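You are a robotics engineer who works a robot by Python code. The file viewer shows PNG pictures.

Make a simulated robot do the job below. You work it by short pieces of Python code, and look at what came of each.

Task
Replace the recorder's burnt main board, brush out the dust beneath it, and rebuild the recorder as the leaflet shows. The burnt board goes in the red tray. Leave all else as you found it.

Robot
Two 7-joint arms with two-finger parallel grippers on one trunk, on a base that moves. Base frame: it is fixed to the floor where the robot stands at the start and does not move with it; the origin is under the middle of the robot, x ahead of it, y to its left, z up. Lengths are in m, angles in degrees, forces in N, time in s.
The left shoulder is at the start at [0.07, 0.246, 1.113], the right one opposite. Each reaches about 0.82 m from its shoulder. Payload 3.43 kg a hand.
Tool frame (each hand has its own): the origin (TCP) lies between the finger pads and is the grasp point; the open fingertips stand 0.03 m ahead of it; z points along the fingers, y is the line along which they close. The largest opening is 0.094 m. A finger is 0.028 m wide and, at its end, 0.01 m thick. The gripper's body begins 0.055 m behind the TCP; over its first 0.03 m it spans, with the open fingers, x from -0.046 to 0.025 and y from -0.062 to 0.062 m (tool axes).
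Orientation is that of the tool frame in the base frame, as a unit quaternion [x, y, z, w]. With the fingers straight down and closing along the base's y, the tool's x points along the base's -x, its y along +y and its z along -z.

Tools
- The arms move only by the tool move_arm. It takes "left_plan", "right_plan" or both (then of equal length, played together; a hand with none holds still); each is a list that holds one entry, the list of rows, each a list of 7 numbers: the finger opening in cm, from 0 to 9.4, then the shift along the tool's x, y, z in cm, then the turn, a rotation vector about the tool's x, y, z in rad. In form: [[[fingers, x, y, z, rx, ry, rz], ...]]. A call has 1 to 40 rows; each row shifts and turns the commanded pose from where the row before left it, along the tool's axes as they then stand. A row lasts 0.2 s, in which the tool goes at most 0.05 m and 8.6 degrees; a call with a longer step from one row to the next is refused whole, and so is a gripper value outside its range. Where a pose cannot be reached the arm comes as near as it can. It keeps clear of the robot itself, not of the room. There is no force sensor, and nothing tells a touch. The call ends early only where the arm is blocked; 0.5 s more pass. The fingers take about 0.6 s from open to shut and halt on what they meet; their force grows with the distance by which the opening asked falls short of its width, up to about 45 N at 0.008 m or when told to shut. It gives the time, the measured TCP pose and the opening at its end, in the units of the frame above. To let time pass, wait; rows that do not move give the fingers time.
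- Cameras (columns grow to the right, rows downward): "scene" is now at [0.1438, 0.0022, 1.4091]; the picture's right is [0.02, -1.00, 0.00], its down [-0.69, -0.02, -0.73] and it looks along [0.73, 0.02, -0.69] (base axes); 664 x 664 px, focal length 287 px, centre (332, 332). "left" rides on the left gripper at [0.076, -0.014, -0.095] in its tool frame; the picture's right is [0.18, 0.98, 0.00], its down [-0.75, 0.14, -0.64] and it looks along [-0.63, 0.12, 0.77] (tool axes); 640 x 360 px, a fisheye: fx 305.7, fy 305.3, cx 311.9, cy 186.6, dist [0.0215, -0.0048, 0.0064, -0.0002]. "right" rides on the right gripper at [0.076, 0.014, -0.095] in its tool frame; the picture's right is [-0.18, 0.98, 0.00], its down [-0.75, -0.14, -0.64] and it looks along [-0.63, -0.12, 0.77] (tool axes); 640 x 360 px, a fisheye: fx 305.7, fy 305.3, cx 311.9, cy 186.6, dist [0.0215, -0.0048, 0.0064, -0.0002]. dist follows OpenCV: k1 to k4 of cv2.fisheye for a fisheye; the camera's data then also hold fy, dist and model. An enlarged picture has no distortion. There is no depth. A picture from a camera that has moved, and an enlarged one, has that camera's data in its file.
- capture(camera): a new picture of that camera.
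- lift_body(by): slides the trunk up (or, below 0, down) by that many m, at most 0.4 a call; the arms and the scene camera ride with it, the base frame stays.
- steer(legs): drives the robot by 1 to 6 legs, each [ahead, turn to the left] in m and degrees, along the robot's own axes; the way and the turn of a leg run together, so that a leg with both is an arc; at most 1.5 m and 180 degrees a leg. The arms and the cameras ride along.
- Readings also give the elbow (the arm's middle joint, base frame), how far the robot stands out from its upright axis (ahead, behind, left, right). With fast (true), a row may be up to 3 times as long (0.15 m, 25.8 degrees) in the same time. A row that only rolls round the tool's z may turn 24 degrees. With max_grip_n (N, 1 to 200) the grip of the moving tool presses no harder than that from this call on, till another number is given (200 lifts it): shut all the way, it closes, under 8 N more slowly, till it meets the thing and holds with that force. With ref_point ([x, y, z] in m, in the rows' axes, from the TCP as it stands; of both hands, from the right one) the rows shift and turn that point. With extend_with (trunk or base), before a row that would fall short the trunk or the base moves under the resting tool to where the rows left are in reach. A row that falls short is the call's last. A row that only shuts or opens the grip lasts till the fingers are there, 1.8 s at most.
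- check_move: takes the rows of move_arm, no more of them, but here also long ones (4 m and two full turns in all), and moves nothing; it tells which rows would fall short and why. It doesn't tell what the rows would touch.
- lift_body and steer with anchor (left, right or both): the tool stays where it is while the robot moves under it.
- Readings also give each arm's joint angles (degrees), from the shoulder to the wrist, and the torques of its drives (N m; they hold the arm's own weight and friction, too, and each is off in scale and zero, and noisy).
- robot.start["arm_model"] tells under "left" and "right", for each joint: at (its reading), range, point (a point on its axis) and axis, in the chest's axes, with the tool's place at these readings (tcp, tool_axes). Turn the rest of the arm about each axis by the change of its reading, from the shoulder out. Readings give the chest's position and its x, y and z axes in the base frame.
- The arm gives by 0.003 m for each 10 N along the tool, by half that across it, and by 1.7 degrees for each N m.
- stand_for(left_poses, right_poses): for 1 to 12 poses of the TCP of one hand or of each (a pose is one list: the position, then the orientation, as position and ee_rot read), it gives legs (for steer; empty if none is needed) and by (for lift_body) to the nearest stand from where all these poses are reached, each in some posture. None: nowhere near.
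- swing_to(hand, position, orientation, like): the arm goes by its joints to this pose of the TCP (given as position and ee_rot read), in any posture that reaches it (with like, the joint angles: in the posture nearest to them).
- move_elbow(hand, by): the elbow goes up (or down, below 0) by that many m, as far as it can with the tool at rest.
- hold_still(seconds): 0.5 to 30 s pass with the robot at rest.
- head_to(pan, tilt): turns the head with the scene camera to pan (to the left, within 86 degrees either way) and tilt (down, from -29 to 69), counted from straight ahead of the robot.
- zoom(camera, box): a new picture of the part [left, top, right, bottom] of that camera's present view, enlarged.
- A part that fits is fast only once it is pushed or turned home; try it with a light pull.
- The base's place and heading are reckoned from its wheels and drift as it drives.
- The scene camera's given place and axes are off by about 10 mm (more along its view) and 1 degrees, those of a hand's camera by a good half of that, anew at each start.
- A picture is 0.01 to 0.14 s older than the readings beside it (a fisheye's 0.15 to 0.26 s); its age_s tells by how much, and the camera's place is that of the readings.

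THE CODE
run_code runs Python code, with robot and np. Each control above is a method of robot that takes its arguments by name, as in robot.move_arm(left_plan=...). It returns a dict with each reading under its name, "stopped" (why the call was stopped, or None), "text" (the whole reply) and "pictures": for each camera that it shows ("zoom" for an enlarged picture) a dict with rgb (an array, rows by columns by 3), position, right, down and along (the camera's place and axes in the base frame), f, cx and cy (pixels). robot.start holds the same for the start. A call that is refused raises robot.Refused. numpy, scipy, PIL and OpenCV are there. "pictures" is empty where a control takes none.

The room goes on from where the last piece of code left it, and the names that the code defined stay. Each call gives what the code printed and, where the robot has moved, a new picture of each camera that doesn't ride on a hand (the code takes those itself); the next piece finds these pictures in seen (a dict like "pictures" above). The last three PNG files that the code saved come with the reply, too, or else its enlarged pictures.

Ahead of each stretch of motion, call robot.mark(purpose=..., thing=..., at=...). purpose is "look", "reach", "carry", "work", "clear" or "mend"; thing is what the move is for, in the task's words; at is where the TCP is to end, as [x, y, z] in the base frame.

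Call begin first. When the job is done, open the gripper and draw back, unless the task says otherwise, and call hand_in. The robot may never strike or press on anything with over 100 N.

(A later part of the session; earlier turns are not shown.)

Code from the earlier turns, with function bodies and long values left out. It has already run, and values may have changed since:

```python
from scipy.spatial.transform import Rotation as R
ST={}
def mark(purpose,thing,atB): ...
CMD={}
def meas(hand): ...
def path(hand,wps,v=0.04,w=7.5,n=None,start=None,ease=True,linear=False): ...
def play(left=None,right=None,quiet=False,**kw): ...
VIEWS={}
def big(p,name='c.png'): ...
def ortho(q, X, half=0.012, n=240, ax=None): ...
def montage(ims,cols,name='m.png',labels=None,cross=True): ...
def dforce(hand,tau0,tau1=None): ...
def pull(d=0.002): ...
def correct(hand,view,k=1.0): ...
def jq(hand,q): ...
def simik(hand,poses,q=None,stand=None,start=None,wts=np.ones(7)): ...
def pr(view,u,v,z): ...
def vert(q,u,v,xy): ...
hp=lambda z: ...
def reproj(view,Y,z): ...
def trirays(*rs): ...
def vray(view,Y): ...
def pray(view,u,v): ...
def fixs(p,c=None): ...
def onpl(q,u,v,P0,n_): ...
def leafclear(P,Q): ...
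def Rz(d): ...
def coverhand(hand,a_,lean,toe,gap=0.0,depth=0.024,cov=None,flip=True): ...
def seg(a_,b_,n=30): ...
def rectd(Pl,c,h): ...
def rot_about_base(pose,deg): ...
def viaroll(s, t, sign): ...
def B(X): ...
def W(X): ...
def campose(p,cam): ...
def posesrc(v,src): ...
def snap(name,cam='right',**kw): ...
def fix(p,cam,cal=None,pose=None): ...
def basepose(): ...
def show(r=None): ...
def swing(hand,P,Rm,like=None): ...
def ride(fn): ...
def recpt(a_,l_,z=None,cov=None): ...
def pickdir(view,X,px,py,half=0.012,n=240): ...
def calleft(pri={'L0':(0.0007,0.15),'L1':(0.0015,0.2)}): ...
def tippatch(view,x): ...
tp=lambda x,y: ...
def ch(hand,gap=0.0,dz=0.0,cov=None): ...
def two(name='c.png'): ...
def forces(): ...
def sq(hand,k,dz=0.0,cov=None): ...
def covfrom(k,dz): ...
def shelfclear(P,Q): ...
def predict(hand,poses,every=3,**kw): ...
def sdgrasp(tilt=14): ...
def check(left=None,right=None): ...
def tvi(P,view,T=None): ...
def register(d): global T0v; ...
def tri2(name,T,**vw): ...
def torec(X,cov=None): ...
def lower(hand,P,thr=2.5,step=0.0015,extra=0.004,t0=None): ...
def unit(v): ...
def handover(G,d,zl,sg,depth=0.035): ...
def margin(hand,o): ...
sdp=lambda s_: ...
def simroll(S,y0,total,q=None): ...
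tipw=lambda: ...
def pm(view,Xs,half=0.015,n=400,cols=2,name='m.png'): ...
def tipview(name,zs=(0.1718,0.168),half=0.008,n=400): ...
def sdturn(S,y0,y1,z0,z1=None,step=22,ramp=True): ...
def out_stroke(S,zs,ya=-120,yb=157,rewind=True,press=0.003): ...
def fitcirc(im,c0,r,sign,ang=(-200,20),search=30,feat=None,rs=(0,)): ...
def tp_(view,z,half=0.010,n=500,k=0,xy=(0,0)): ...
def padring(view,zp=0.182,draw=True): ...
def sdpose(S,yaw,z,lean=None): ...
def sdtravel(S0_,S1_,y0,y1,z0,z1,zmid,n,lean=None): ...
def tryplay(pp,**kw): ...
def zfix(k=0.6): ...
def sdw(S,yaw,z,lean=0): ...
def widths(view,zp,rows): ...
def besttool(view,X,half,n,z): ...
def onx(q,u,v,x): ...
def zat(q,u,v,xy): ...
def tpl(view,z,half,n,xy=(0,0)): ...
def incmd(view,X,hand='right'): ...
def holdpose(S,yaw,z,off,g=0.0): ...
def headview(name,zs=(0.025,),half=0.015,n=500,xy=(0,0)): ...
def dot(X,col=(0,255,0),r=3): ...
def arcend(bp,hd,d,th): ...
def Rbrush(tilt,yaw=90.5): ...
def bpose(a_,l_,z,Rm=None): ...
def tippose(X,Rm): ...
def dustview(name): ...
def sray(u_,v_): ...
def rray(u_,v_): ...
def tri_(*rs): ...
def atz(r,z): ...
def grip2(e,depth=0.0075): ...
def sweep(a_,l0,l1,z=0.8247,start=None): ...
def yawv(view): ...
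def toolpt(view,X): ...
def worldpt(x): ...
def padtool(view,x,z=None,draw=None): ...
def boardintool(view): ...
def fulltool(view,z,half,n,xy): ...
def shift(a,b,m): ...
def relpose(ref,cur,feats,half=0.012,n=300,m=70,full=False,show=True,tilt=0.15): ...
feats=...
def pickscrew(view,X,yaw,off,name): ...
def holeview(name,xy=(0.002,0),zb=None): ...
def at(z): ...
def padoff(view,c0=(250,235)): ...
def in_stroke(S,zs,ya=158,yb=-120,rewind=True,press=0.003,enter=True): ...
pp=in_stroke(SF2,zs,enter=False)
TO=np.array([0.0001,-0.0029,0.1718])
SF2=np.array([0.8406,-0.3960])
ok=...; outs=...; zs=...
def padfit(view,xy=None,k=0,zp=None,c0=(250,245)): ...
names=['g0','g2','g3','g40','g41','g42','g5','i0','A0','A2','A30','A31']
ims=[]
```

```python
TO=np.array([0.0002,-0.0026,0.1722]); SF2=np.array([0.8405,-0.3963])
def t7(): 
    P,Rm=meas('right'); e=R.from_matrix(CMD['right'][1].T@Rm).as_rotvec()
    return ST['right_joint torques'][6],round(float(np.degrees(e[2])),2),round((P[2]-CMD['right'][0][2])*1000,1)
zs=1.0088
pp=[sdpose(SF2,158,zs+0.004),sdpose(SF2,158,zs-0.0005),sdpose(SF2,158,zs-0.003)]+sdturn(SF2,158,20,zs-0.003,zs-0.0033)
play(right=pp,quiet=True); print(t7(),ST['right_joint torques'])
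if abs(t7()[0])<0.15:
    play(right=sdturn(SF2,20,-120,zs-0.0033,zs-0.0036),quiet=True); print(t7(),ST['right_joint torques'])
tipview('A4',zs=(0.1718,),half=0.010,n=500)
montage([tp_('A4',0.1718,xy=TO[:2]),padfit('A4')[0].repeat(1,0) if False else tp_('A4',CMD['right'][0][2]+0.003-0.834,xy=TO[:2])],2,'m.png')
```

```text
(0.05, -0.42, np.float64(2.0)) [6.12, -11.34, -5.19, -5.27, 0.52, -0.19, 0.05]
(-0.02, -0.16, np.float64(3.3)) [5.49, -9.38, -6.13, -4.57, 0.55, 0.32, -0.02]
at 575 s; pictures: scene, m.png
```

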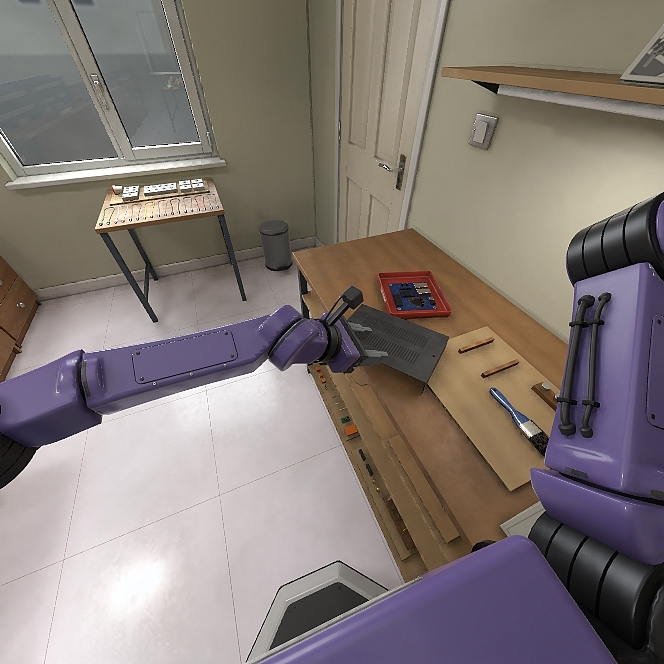

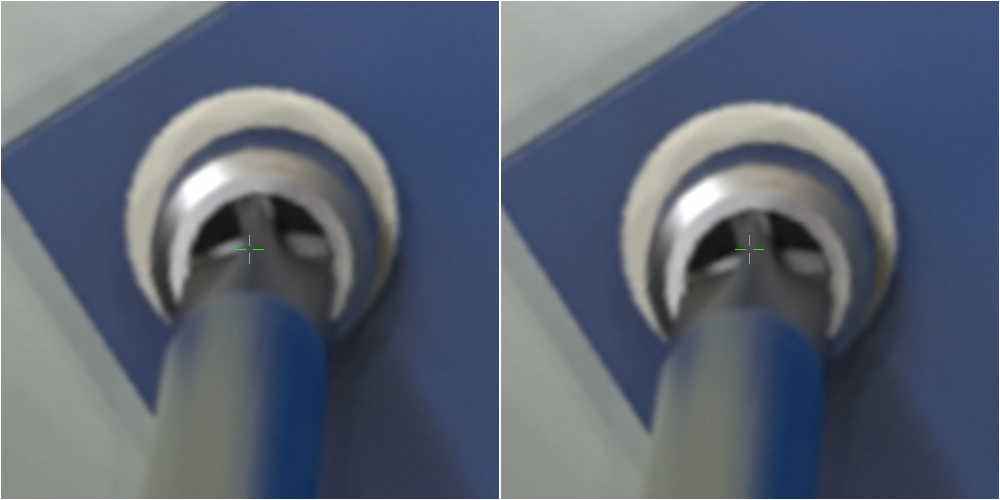

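```python
def rewind(S,zs,yfrom,ya=158):
    return [sdpose(S,yfrom+2,zs+0.003),sdpose(S,yfrom+2,zs+0.009)]+sdturn(S,yfrom+2,ya,zs+0.0105,step=23.5)
play(right=rewind(SF2,zs,-120),quiet=True)
tipview('A5',zs=(0.1718,),half=0.010,n=500); S_,o=padoff('A5')
zs=1.0083
if np.linalg.norm(S_-SF2)<0.002:
    pp=[sdpose(SF2,158,zs+0.004),sdpose(SF2,158,zs-0.0005),sdpose(SF2,158,zs-0.003)]
    y=158
    for y1 in (66,-26,-120):
        play(right=pp+sdturn(SF2,y,y1,zs-0.003,zs-0.0032,step=23.6,ramp=False),quiet=True); pp=[]; y=y1
        print(y,t7(),ST['right_joint torques'])
        if abs(t7()[0])>0.15: break
    tipview('A6',zs=(0.1718,),half=0.010,n=500)
    montage([padfit(n_)[0] for n_ in ['A31','A5','A4','A6']],4,'m.png')
```

```text
A5 pad in tool [  0.18  -1.48 186.7 ] score 18.3 S [ 0.8401 -0.3973] head h 4.26 dy 0.31 z read-cmd 2.8
66 (-0.02, -0.01, np.float64(1.4)) [4.61, -11.28, -4.51, -5.84, 0.3, 0.1, -0.02]
-26 (0.02, -0.12, np.float64(2.9)) [5.66, -10.49, -5.61, -4.82, 0.69, 0.29, 0.02]
-120 (0.0, 0.09, np.float64(1.8)) [6.55, -9.18, -6.59, -4.72, 0.61, 0.19, 0.0]
at 583 s; pictures: scene, m.png
```

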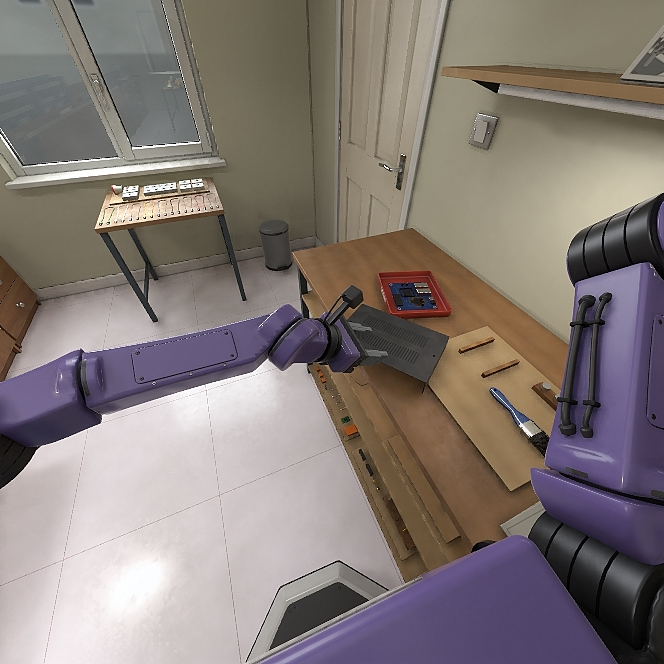

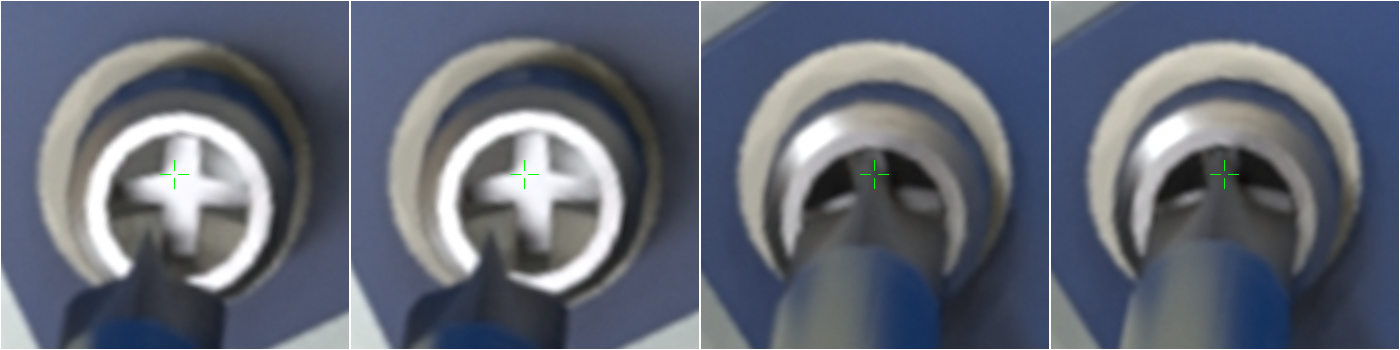

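```python
play(right=rewind(SF2,zs,-120),quiet=True)
tipview('A7',zs=(0.1718,),half=0.010,n=500); S_,o=padoff('A7')
dz=meas('right')[0][2]+0.0005-CMD['right'][0][2]; print('dz',dz)
CMD['right'][0][2]+=0.8*dz
tauH=list(ST['right_joint torques'])
TO=np.array([0.0002,-0.0023,0.1722])
SF2=0.5*(SF2+S_)
zs=1.0083
if np.linalg.norm(S_-SF2)<0.002:
    pp=[sdpose(SF2,158,zs+0.004),sdpose(SF2,158,zs-0.0005),sdpose(SF2,158,zs-0.0035)]
    y=158
    for y1 in (111,64,17,-30,-77,-120):
        play(right=pp+sdturn(SF2,y,y1,zs-0.0035,zs-0.0035,step=23.6,ramp=False),quiet=True); pp=[]; y=y1
        print(y,t7(),ST['right_joint torques'],np.round(dforce('right',tauH),1) if y>100 else '')
        if abs(t7()[0])>0.10: break
    tipview('A8',zs=(0.1718,),half=0.010,n=500)
    montage([padfit(n_)[0] for n_ in ['A5','A7','A6','A8']],4,'m.png')
```

```text
A7 pad in tool [  0.26  -1.39 185.9 ] score 18.1 S [ 0.8401 -0.3974] head h 3.95 dy 0.35 z read-cmd 2.2
dz 0.0026999999999999247
111 (0.04, -0.32, np.float64(3.0)) [4.31, -11.02, -2.97, -4.34, 0.16, -0.05, 0.04] [-0.2 -0.8 -5.9]
64 (0.01, -0.22, np.float64(1.6)) [4.88, -10.4, -4.27, -5.09, 0.39, -0.06, 0.01] 
17 (0.04, -0.3, np.float64(1.9)) [4.96, -10.05, -3.86, -3.59, 0.33, -0.19, 0.04] 
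-30 (0.02, -0.33, np.float64(2.2)) [5.35, -9.43, -4.31, -3.89, 0.63, 0.07, 0.02] 
-77 (0.01, -0.42, np.float64(3.3)) [5.43, -8.77, -4.67, -3.33, 0.4, 0.03, 0.01] 
-120 (0.05, -0.32, np.float64(1.6)) [5.96, -8.56, -5.78, -3.16, 0.18, 0.06, 0.05]
at 593 s; pictures: scene, m.png
```

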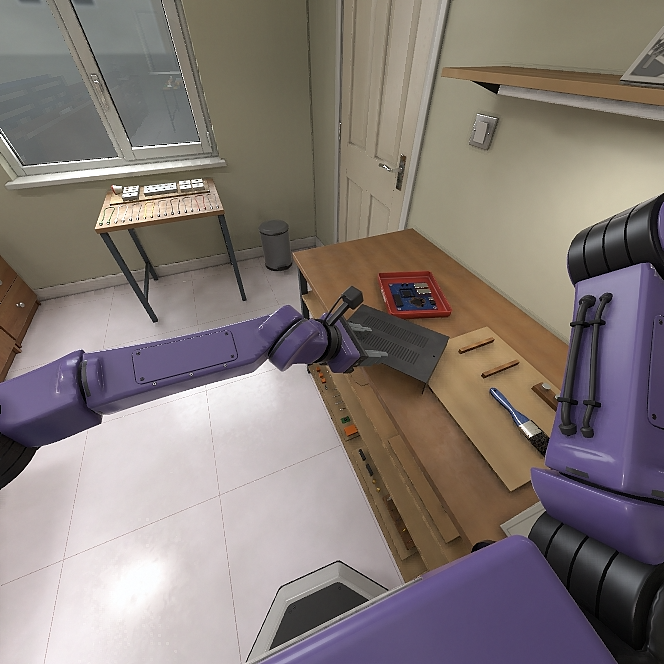

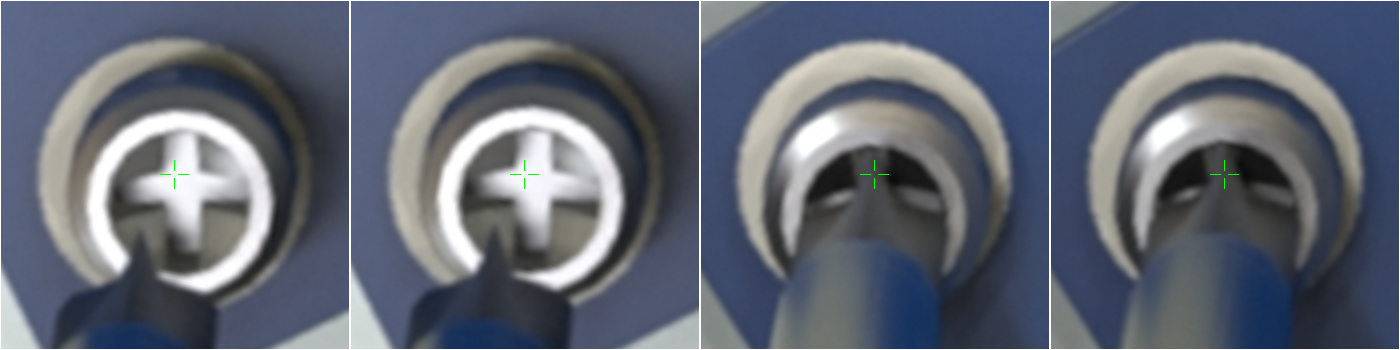

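```python
play(right=rewind(SF2,zs,-120),quiet=True)
tipview('A9',zs=(0.1718,),half=0.010,n=500); S_,o=padoff('A9')
dz=meas('right')[0][2]+0.0005-CMD['right'][0][2]; print('dz',dz)
CMD['right'][0][2]+=0.6*dz
tauH=list(ST['right_joint torques'])
SF2=0.5*(SF2+S_)
zs=1.0080
if np.linalg.norm(S_-SF2)<0.002:
    pp=[sdpose(SF2,158,zs+0.004),sdpose(SF2,158,zs-0.0005),sdpose(SF2,158,zs-0.004)]
    y=158
    for y1 in (111,64,17,-30,-77,-120):
        play(right=pp+sdturn(SF2,y,y1,zs-0.004,zs-0.004,step=23.6,ramp=False),quiet=True); pp=[]; y=y1
        print(y,t7(),ST['right_joint torques'],np.round(dforce('right',tauH),1) if y>100 else '')
        if abs(t7()[0])>0.09: break
    tipview('A10',zs=(0.1718,),half=0.010,n=500)
    montage([padfit(n_)[0] for n_ in ['A7','A9','A8','A10']],4,'m.png')
```

```text
A9 pad in tool [ -0.78  -2.47 184.8 ] score 17.5 S [ 0.8395 -0.3963] head h 3.24 dy 0.3 z read-cmd 0.0
dz 0.0004999999999999449
111 (0.27, -0.83, np.float64(1.9)) [3.69, -9.84, -3.25, -3.36, 0.3, -0.11, 0.27] [-0.5 -1.4 -8.5]
at 598 s; pictures: scene, m.png
```

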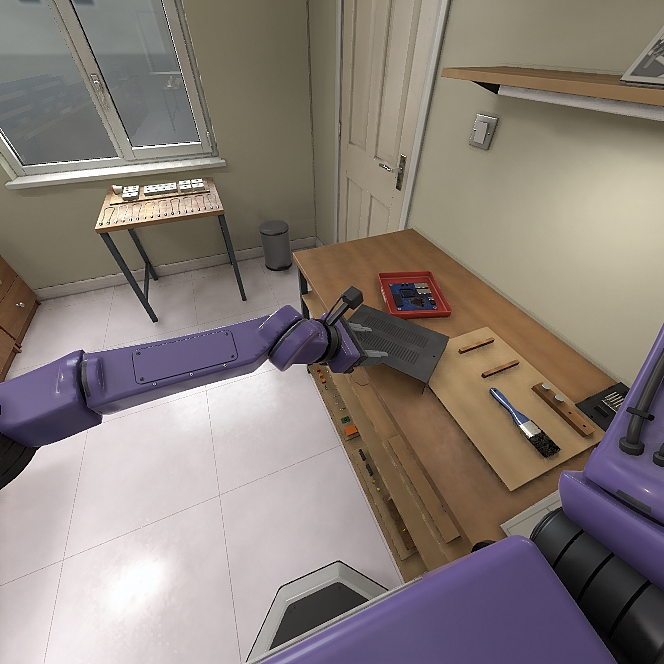

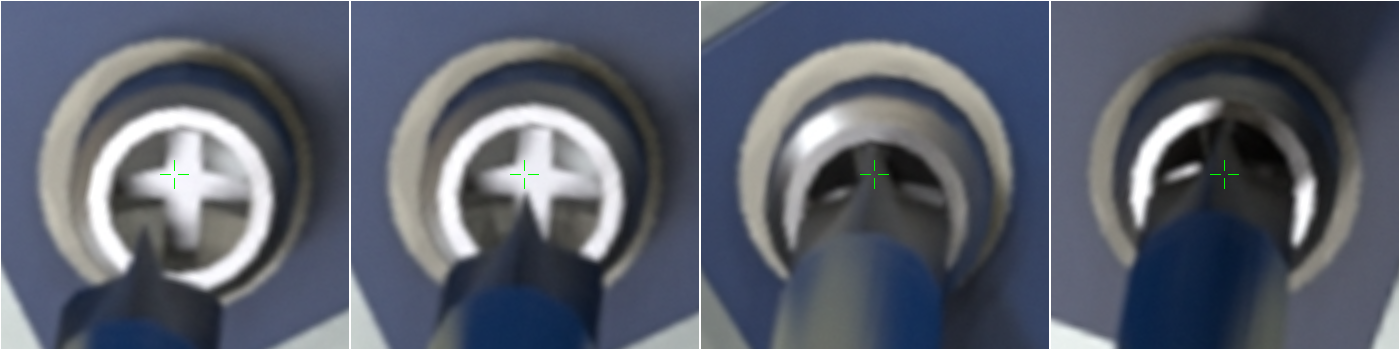

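```python
montage([tp_('A9',0.1718,xy=TO[:2]),tp_('A10',0.1718,xy=TO[:2])],2,'m.png')
big(VIEWS['A10']['full'])
print(feats.keys() if hasattr(feats,'keys') else feats)
```

```text
dict_keys(['postL', 'postR_', 'psu_fl_', 'psu_fr_', 'trafo_', 'postLbase_'])
at 598 s; pictures: m.png, c.png
```

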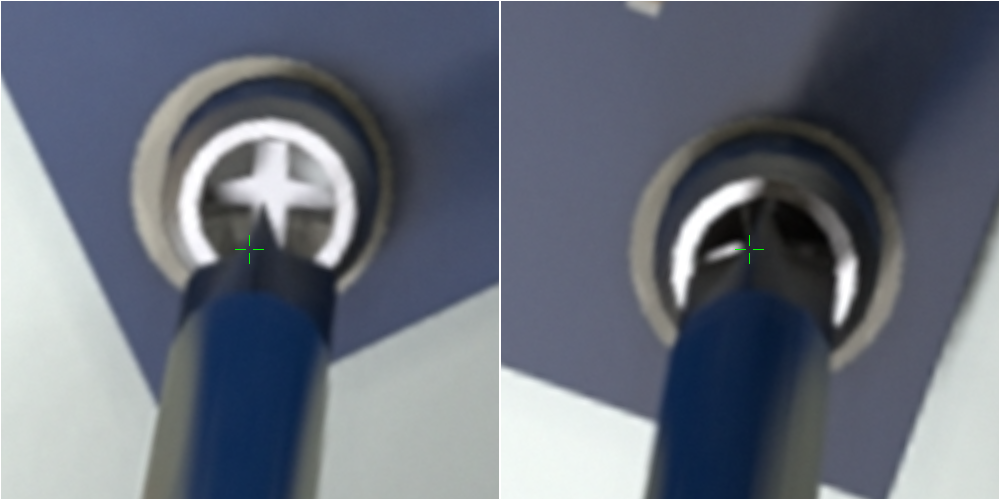

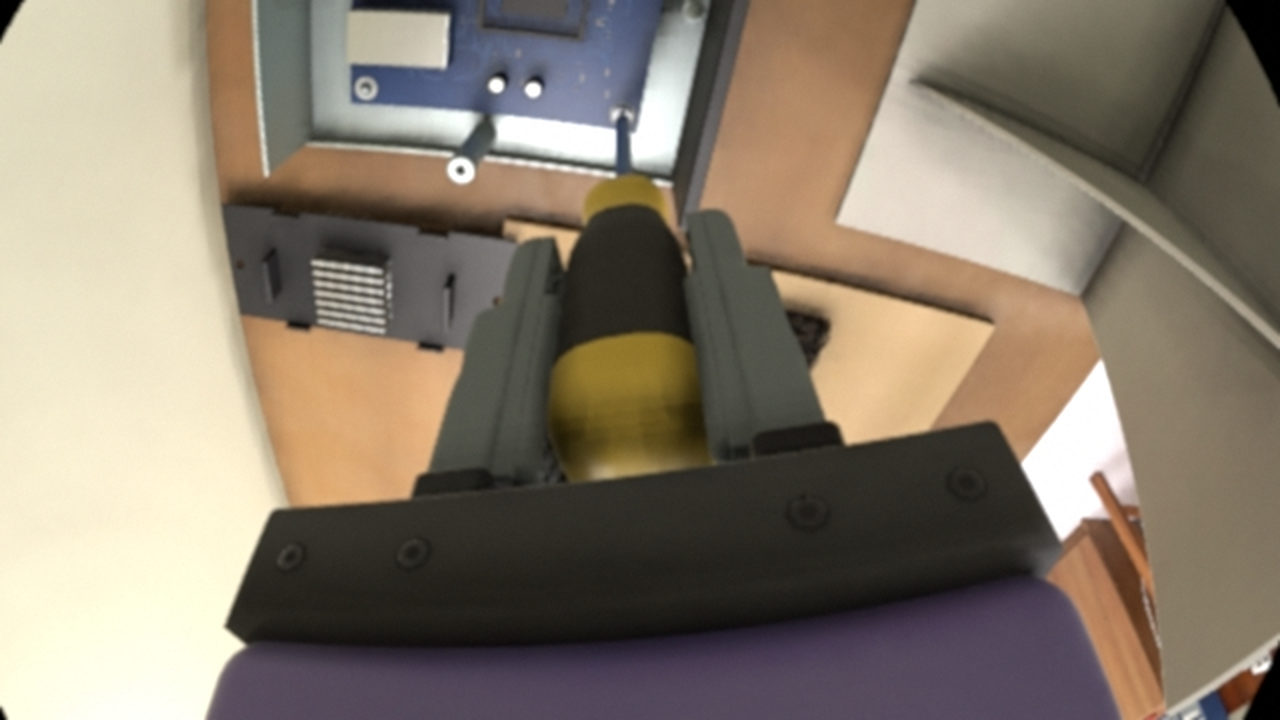

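```python
play(right=[sdpose(SF2,105,zs-0.0045)],quiet=True); print(t7(),ST['right_joint torques'])
tipview('A11',zs=(0.1718,),half=0.010,n=500)
def fullw(view,c,half,n,z):
    q=fix(VIEWS[view]['full'],VIEWS[view]['cam'])
    o=ortho(q,np.array([c[0],c[1],z]),half,n,(np.array([0,-1.,0]),np.array([-1.,0,0])))
    return o[0] if isinstance(o,tuple) else o
montage([fullw(v,(0.90,-0.44),0.11,440,0.834) for v in ['A9','A10','A11']],3,'m.png')
```

```text
(0.36, -0.63, np.float64(3.2)) [4.19, -9.48, -3.31, -3.13, 0.31, 0.14, 0.36]
at 598 s; pictures: scene, m.png
```

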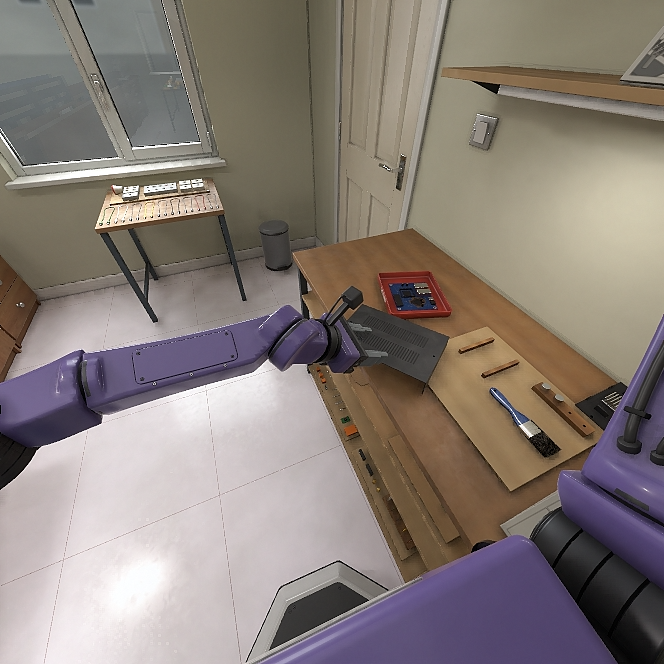

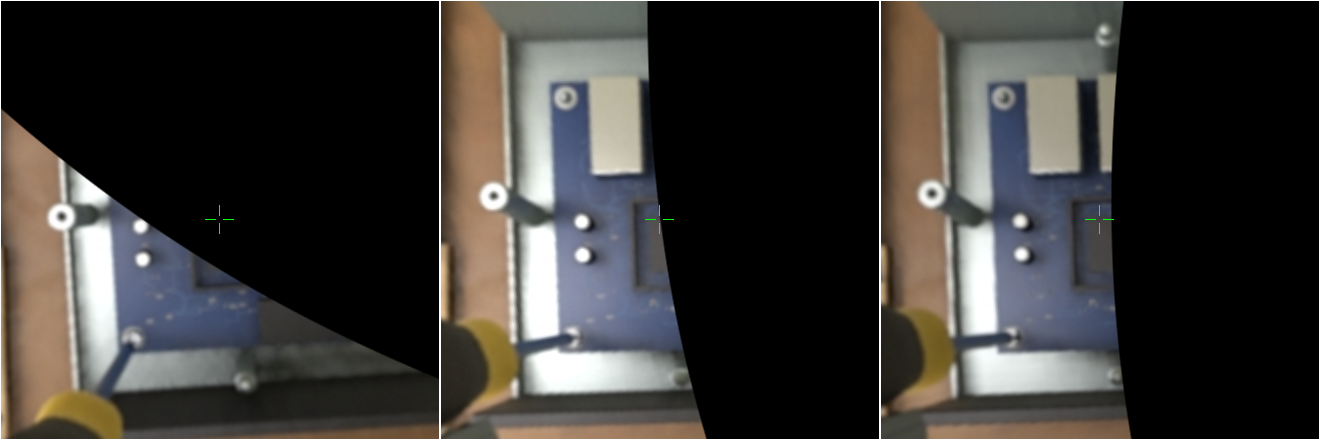

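```python
play(right=[sdpose(SF2,99,zs-0.005)],quiet=True); print(t7(),ST['right_joint torques'])
tipview('A12',zs=(0.1718,),half=0.010,n=500)
montage([fullw(v,(0.90,-0.44),0.11,500,0.834) for v in ['A10','A11','A12']]+[tp_(v,0.1718,xy=TO[:2]) for v in ['A10','A11','A12']],3,'m.png')
```

```text
(0.36, -0.83, np.float64(3.7)) [3.3, -9.66, -2.68, -3.06, 0.31, 0.06, 0.36]
at 599 s; pictures: scene, m.png
```

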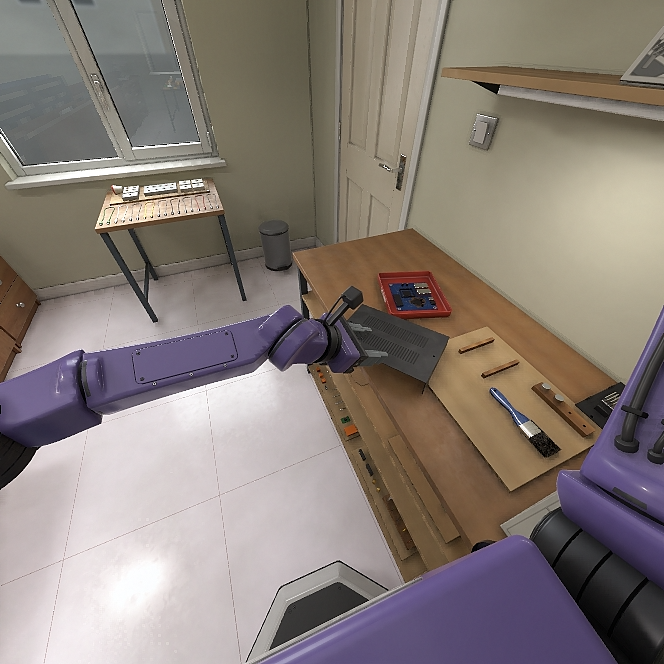

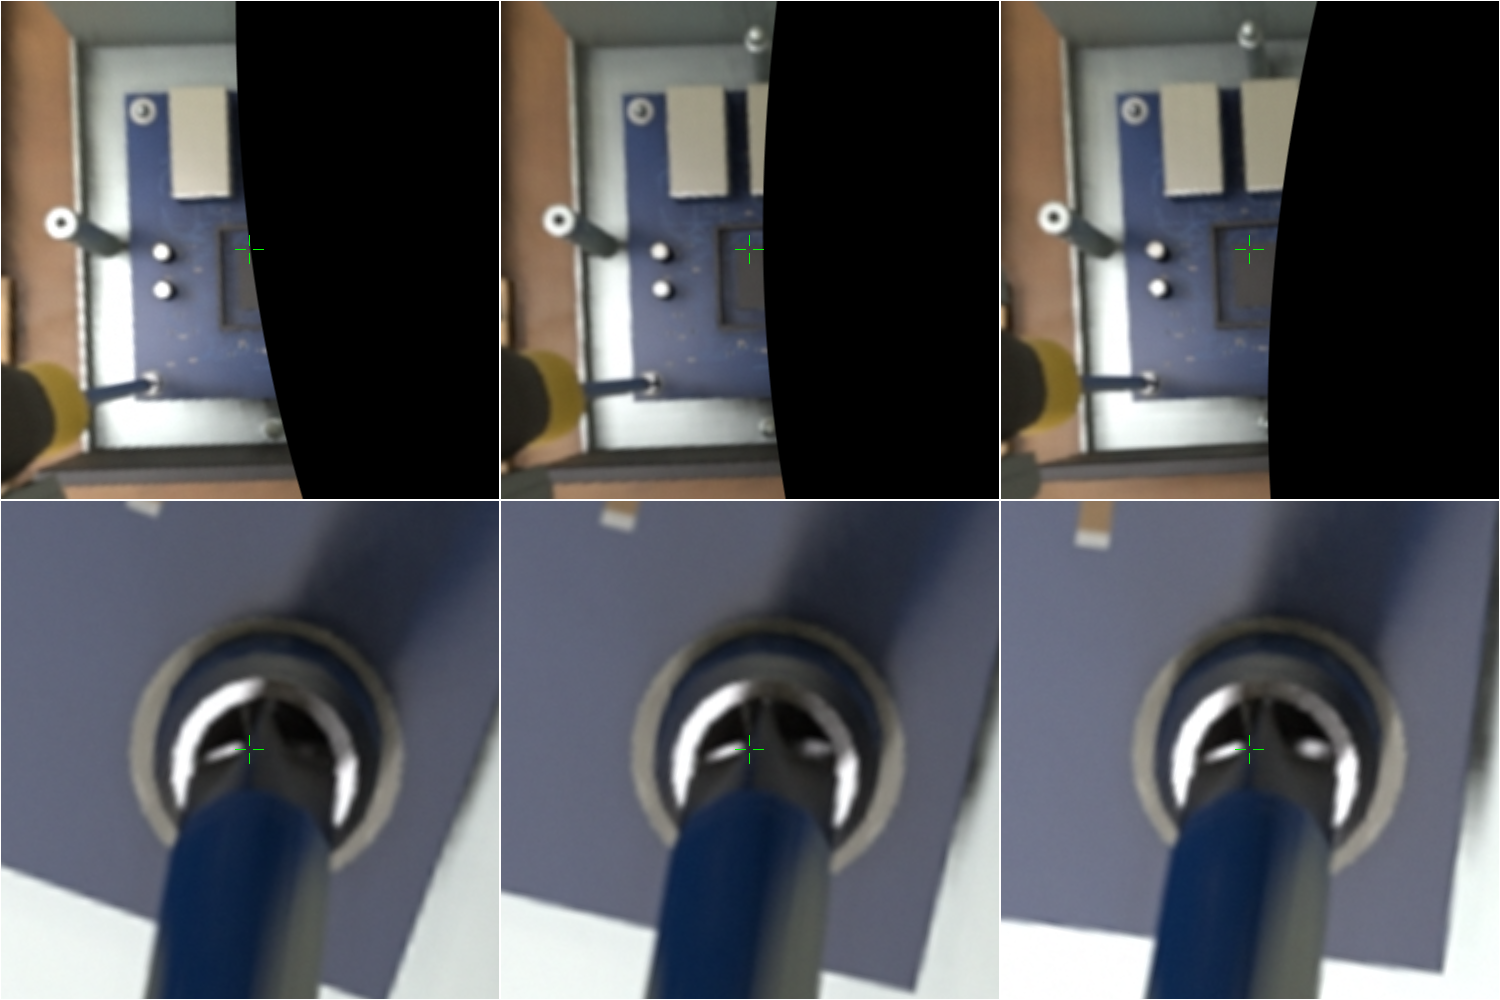

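```python
for y in (92,85):
    play(right=[sdpose(SF2,y,zs-0.005)]*2,quiet=True); print(y,t7(),ST['right_joint torques'])
    if t7()[0]>0.5: break
tipview('A13',zs=(0.1718,),half=0.010,n=500)
montage([fullw(v,(0.90,-0.44),0.11,500,0.834) for v in ['A10','A12','A13']]+[tp_(v,0.1718,xy=TO[:2]) for v in ['A10','A12','A13']],3,'m.png')
```

```text
92 (0.41, -1.12, np.float64(4.6)) [4.64, -8.71, -3.3, -3.29, 0.25, -0.07, 0.41]
85 (0.52, -1.22, np.float64(3.3)) [4.05, -9.49, -2.95, -3.4, 0.62, 0.25, 0.52]
at 600 s; pictures: scene, m.png
```

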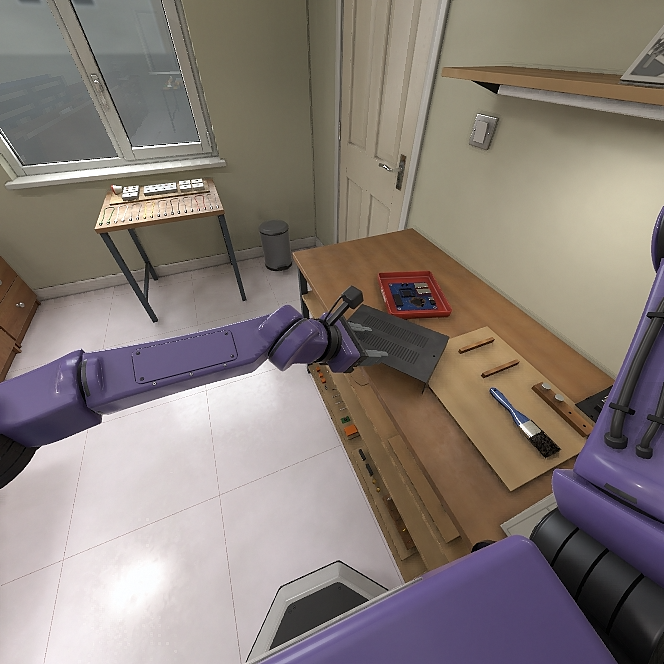

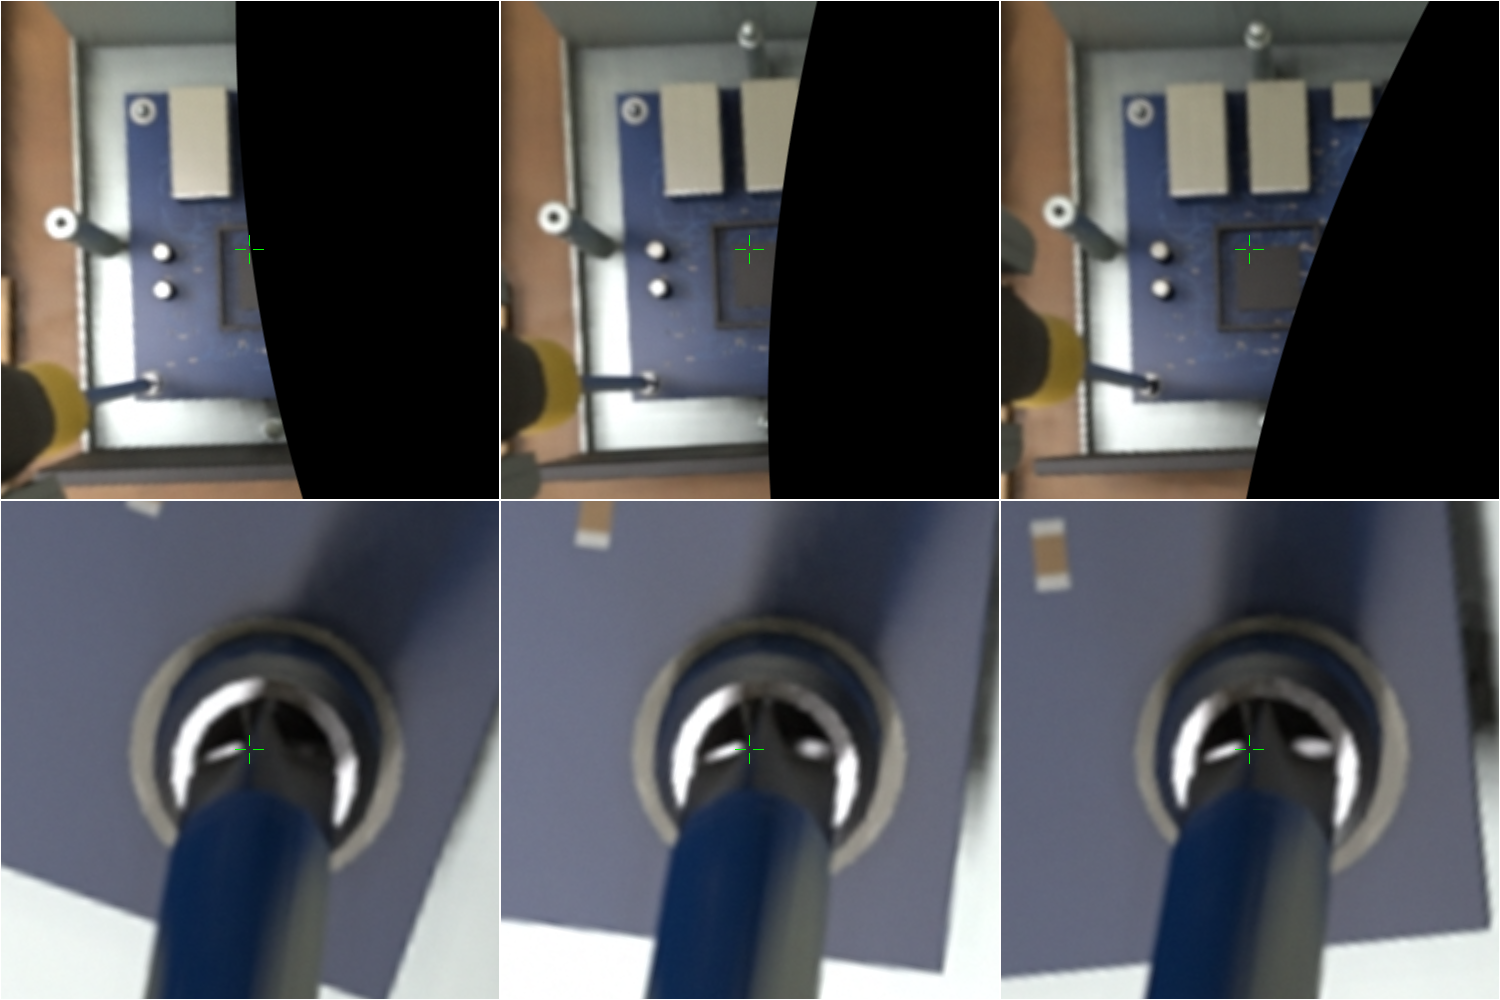

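```python
TO=np.array([0.0002,-0.0021,0.1720])
SR2=np.array([0.9680,-0.5230])
e2=sdpose(SR2,68,1.021,2.0)
p1=[sdpose(SF2,91,zs-0.002,0),sdpose(SF2,91,zs+0.006,0)]
wps=[sdpose(SF2+0.04*(SR2-SF2),89,1.036,0.2),sdpose(0.5*(SF2+SR2),79,1.044,1.0),sdpose(SR2+0.04*(SF2-SR2),70,1.036,1.9),e2]
p2=path('right',wps,v=0.022,start=p1[-1])
o=predict('right',p1+p2,every=3)
for p in p2: print(np.round(p[0]+p[1]@TO,3))
mark('carry','screwdriver',e2[0])
r=play(right=p1+p2)
LEAN=2.0
tipview('B0',zs=(0.1718,),half=0.010,n=500); S_,o=padoff('B0')
montage([o,tp_('B0',0.1718,xy=TO[:2])],2,'m.png'); big(VIEWS['B0']['full'])
```

```text
0 [145.  25. -87. 103.  59. -68. -96.] elbow [ 0.559 -0.298  1.355] wrist [ 0.838 -0.397  1.196] leaf 0.173 shelf 0.15 err 0.0
3 [147.  23. -90. 101.  59. -73. -91.] elbow [ 0.554 -0.302  1.362] wrist [ 0.844 -0.404  1.227] leaf 0.197 shelf 0.125 err 0.0
6 [149.  33. -96.  89.  60. -77. -84.] elbow [ 0.593 -0.33   1.346] wrist [ 0.886 -0.449  1.234] leaf 0.213 shelf 0.116 err 0.0
9 [ 153.   44. -102.   75.   62.  -82.  -77.] elbow [ 0.633 -0.367  1.319] wrist [ 0.93  -0.497  1.231] leaf 0.212 shelf 0.114 err 0.0
12 [ 156.   52. -105.   66.   63.  -83.  -72.] elbow [ 0.656 -0.39   1.293] wrist [ 0.953 -0.522  1.211] leaf 0.195 shelf 0.13 err 0.0
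[ 0.842 -0.398  0.854]
[ 0.848 -0.404  0.865]
[ 0.86  -0.416  0.869]
[ 0.876 -0.432  0.871]
[ 0.893 -0.449  0.872]
[ 0.909 -0.465  0.872]
[ 0.925 -0.481  0.871]
[ 0.942 -0.497  0.87 ]
[ 0.956 -0.511  0.867]
[ 0.965 -0.52   0.86 ]
[ 0.968 -0.523  0.849]
right t 603.6 P [ 0.962  -0.5215  1.0206] err mm [ 1.8  0.6 -0.4] deg [ 0.06  0.02 -0.04] w 0.0294 
   q [152.4, 53.1, -105.7, 65.7, 67.2, -84.8, -72.3] tau [0.4, -16.86, -5.09, -5.91, 0.05, 0.01, 0.02] elbow [ 0.6594 -0.3855  1.2865]
B0 pad in tool [  0.78  -0.91 186.8 ] score 18.1 S [ 0.9672 -0.5231] head h 5.49 dy -0.31 z read-cmd -0.4
at 604 s; pictures: scene, m.png, c.png
```

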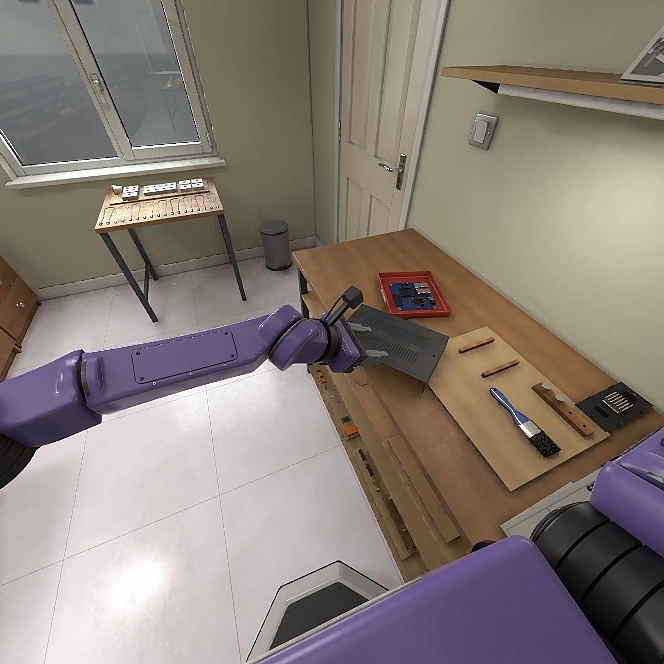

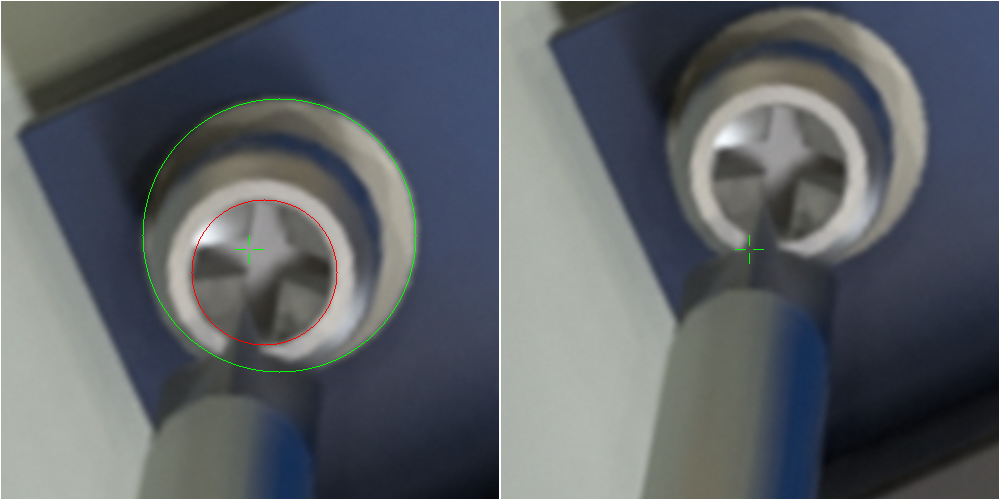

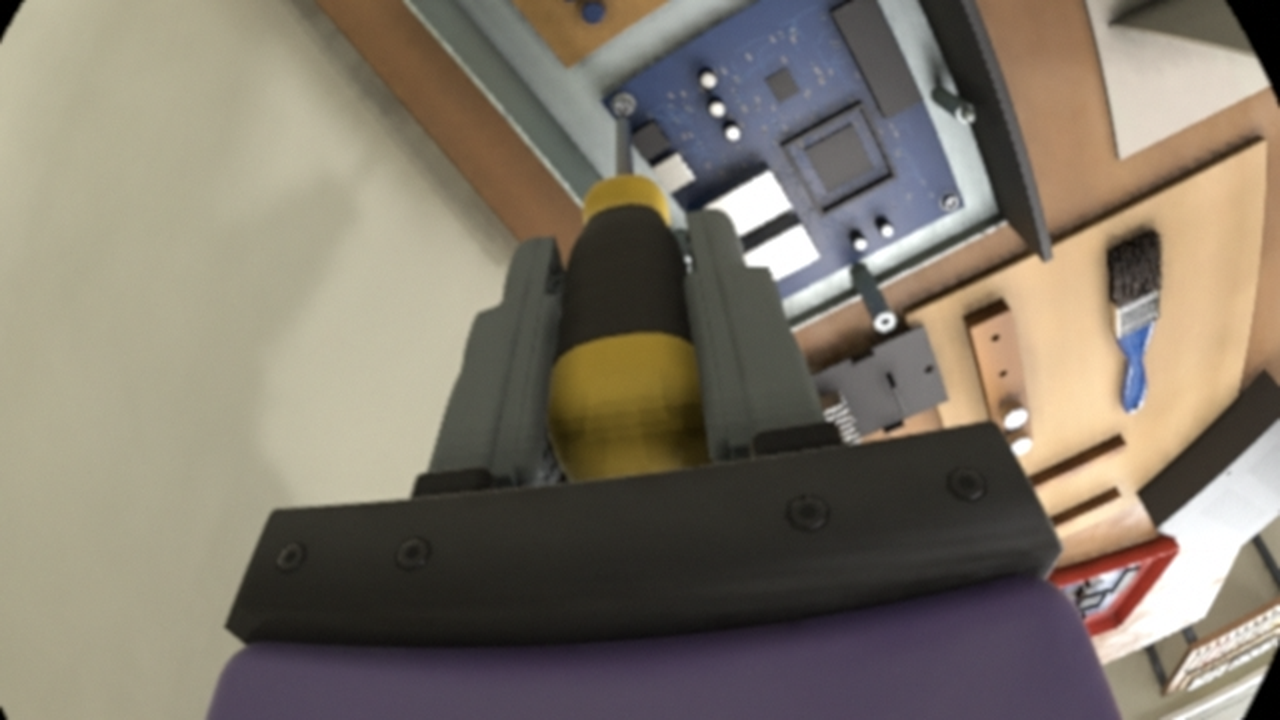

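```python
TO=np.array([0.0002,-0.0018,0.1720]); SR2=np.array([0.9674,-0.5232])
mark('work','rear Phillips screw',sdpose(SR2,68,1.0075)[0])
zs=1.0108
tauH=list(ST['right_joint torques'])
play(right=[sdpose(SR2,68,zs+0.004),sdpose(SR2,68,zs-0.0005),sdpose(SR2,68,zs-0.0035)],quiet=True)
F_=dforce('right',tauH); print(np.round(F_,1),t7())
tipview('B1',zs=(0.1718,),half=0.010,n=500)
zread=meas('right')[0][2]; print(zread)
if zread<1.0120 and F_[2]<-2:
    pp=sdturn(SR2,68,-128,zs-0.0035,zs-0.004,step=22)+rewind(SR2,zs-0.0004,-128,148)
    tryplay(pp)
    tipview('B2',zs=(0.1718,),half=0.010,n=500); S_,o=padoff('B2')
    montage([tp_('B1',0.1718,xy=TO[:2]),o,tp_('B2',0.1718,xy=TO[:2])],3,'m.png')
else: montage([tp_('B1',0.1718,xy=TO[:2])],1,'m.png')
```

```text
[ 0.   0.8 -4.4] (0.05, 0.03, np.float64(3.5))
1.0108
right t 610.3 P [ 0.9637 -0.5244  1.0203] err mm [ 3.4  0.2 -0.6] deg [0.08 0.01 0.33] w 0.0294 
   q [156.3, 52.9, -105.9, 65.2, 63.2, -83.4, -151.3] tau [-0.21, -18.19, -4.55, -5.93, 0.09, 0.14, -0.01] elbow [ 0.6606 -0.393   1.2918]
B2 pad in tool [ -0.99  -0.03 186.6 ] score 11.9 S [ 0.966  -0.5241] head h 4.89 dy 0.12 z read-cmd -0.6
at 610 s; pictures: scene, m.png
```

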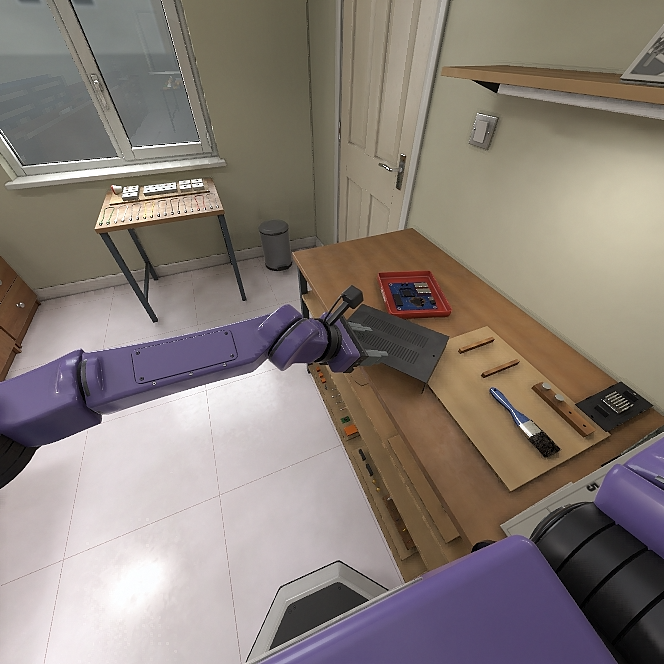

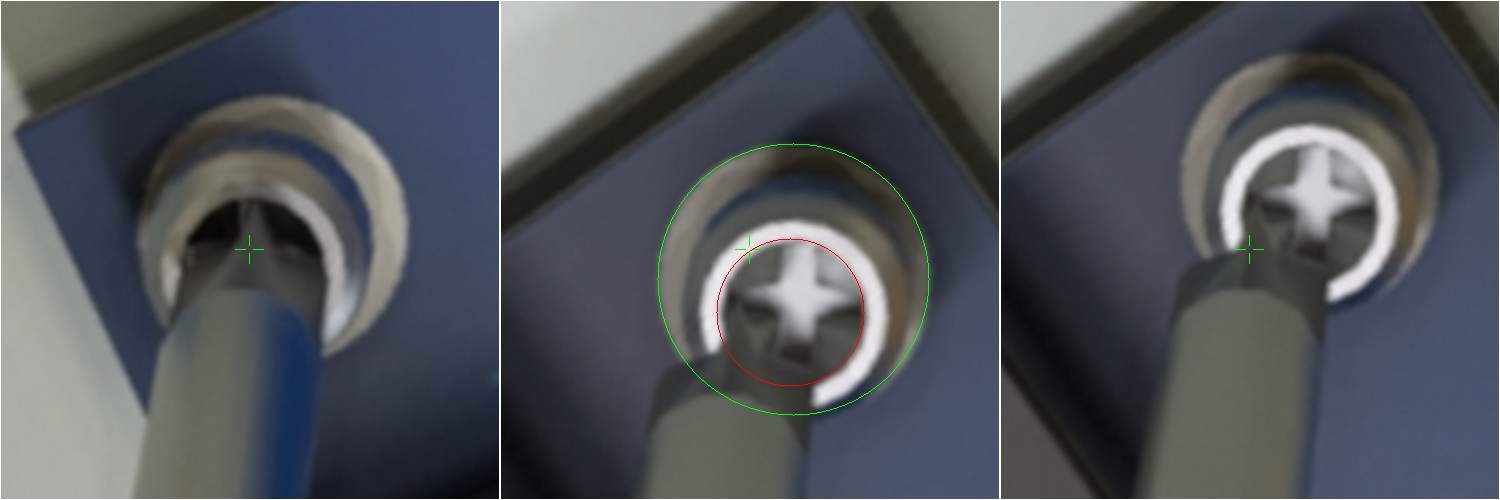

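```python
outs=[]
SR2=S_.copy()
for k in range(1,3):
    zs=1.0108-0.0004-0.00052*(k-1)
    dz=meas('right')[0][2]+0.0005-CMD['right'][0][2]; CMD['right'][0][2]+=0.5*dz
    pp=[sdpose(SR2,148,zs+0.004),sdpose(SR2,148,zs-0.0005),sdpose(SR2,148,zs-0.0035)]+sdturn(SR2,148,-128,zs-0.0035,zs-0.004,step=22)+rewind(SR2,zs-0.0005,-128,148)
    if not tryplay(pp): break
    tipview('B3%d'%k,zs=(0.1718,),half=0.010,n=500); S_,o=padoff('B3%d'%k); outs+=[o,tp_('B3%d'%k,0.1718,xy=TO[:2])]
    if np.linalg.norm(S_-SR2)>0.0025: print('off'); break
    SR2=0.3*SR2+0.7*S_
montage(outs,2,'m.png')
```

```text
right t 617.3 P [ 0.9606 -0.5244  1.0198] err mm [ 1.8  1.1 -0.6] deg [-0.03  0.02  0.09] w 0.0294 
   q [156.0, 52.9, -105.9, 65.7, 63.4, -83.2, -152.0] tau [-0.43, -18.43, -4.55, -5.88, 0.11, 0.19, -0.06] elbow [ 0.6571 -0.3924  1.2922]
B31 pad in tool [ -0.56  -2.03 186.1 ] score 11.3 S [ 0.9659 -0.5235] head h 3.85 dy 0.15 z read-cmd -0.6
right t 624.2 P [ 0.9617 -0.5262  1.0203] err mm [ 2.9 -1.1  0.4] deg [ 0.08  0.01 -0.02] w 0.0294 
   q [155.3, 52.8, -105.9, 65.9, 64.0, -83.3, -152.3] tau [-0.51, -18.46, -4.52, -6.26, 0.08, 0.12, 0.01] elbow [ 0.657 -0.39   1.292]
B32 pad in tool [  0.24  -2.71 186.09] score 11.3 S [ 0.9669 -0.5229] head h 4.11 dy 0.24 z read-cmd 0.4
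at 624 s; pictures: scene, m.png
```

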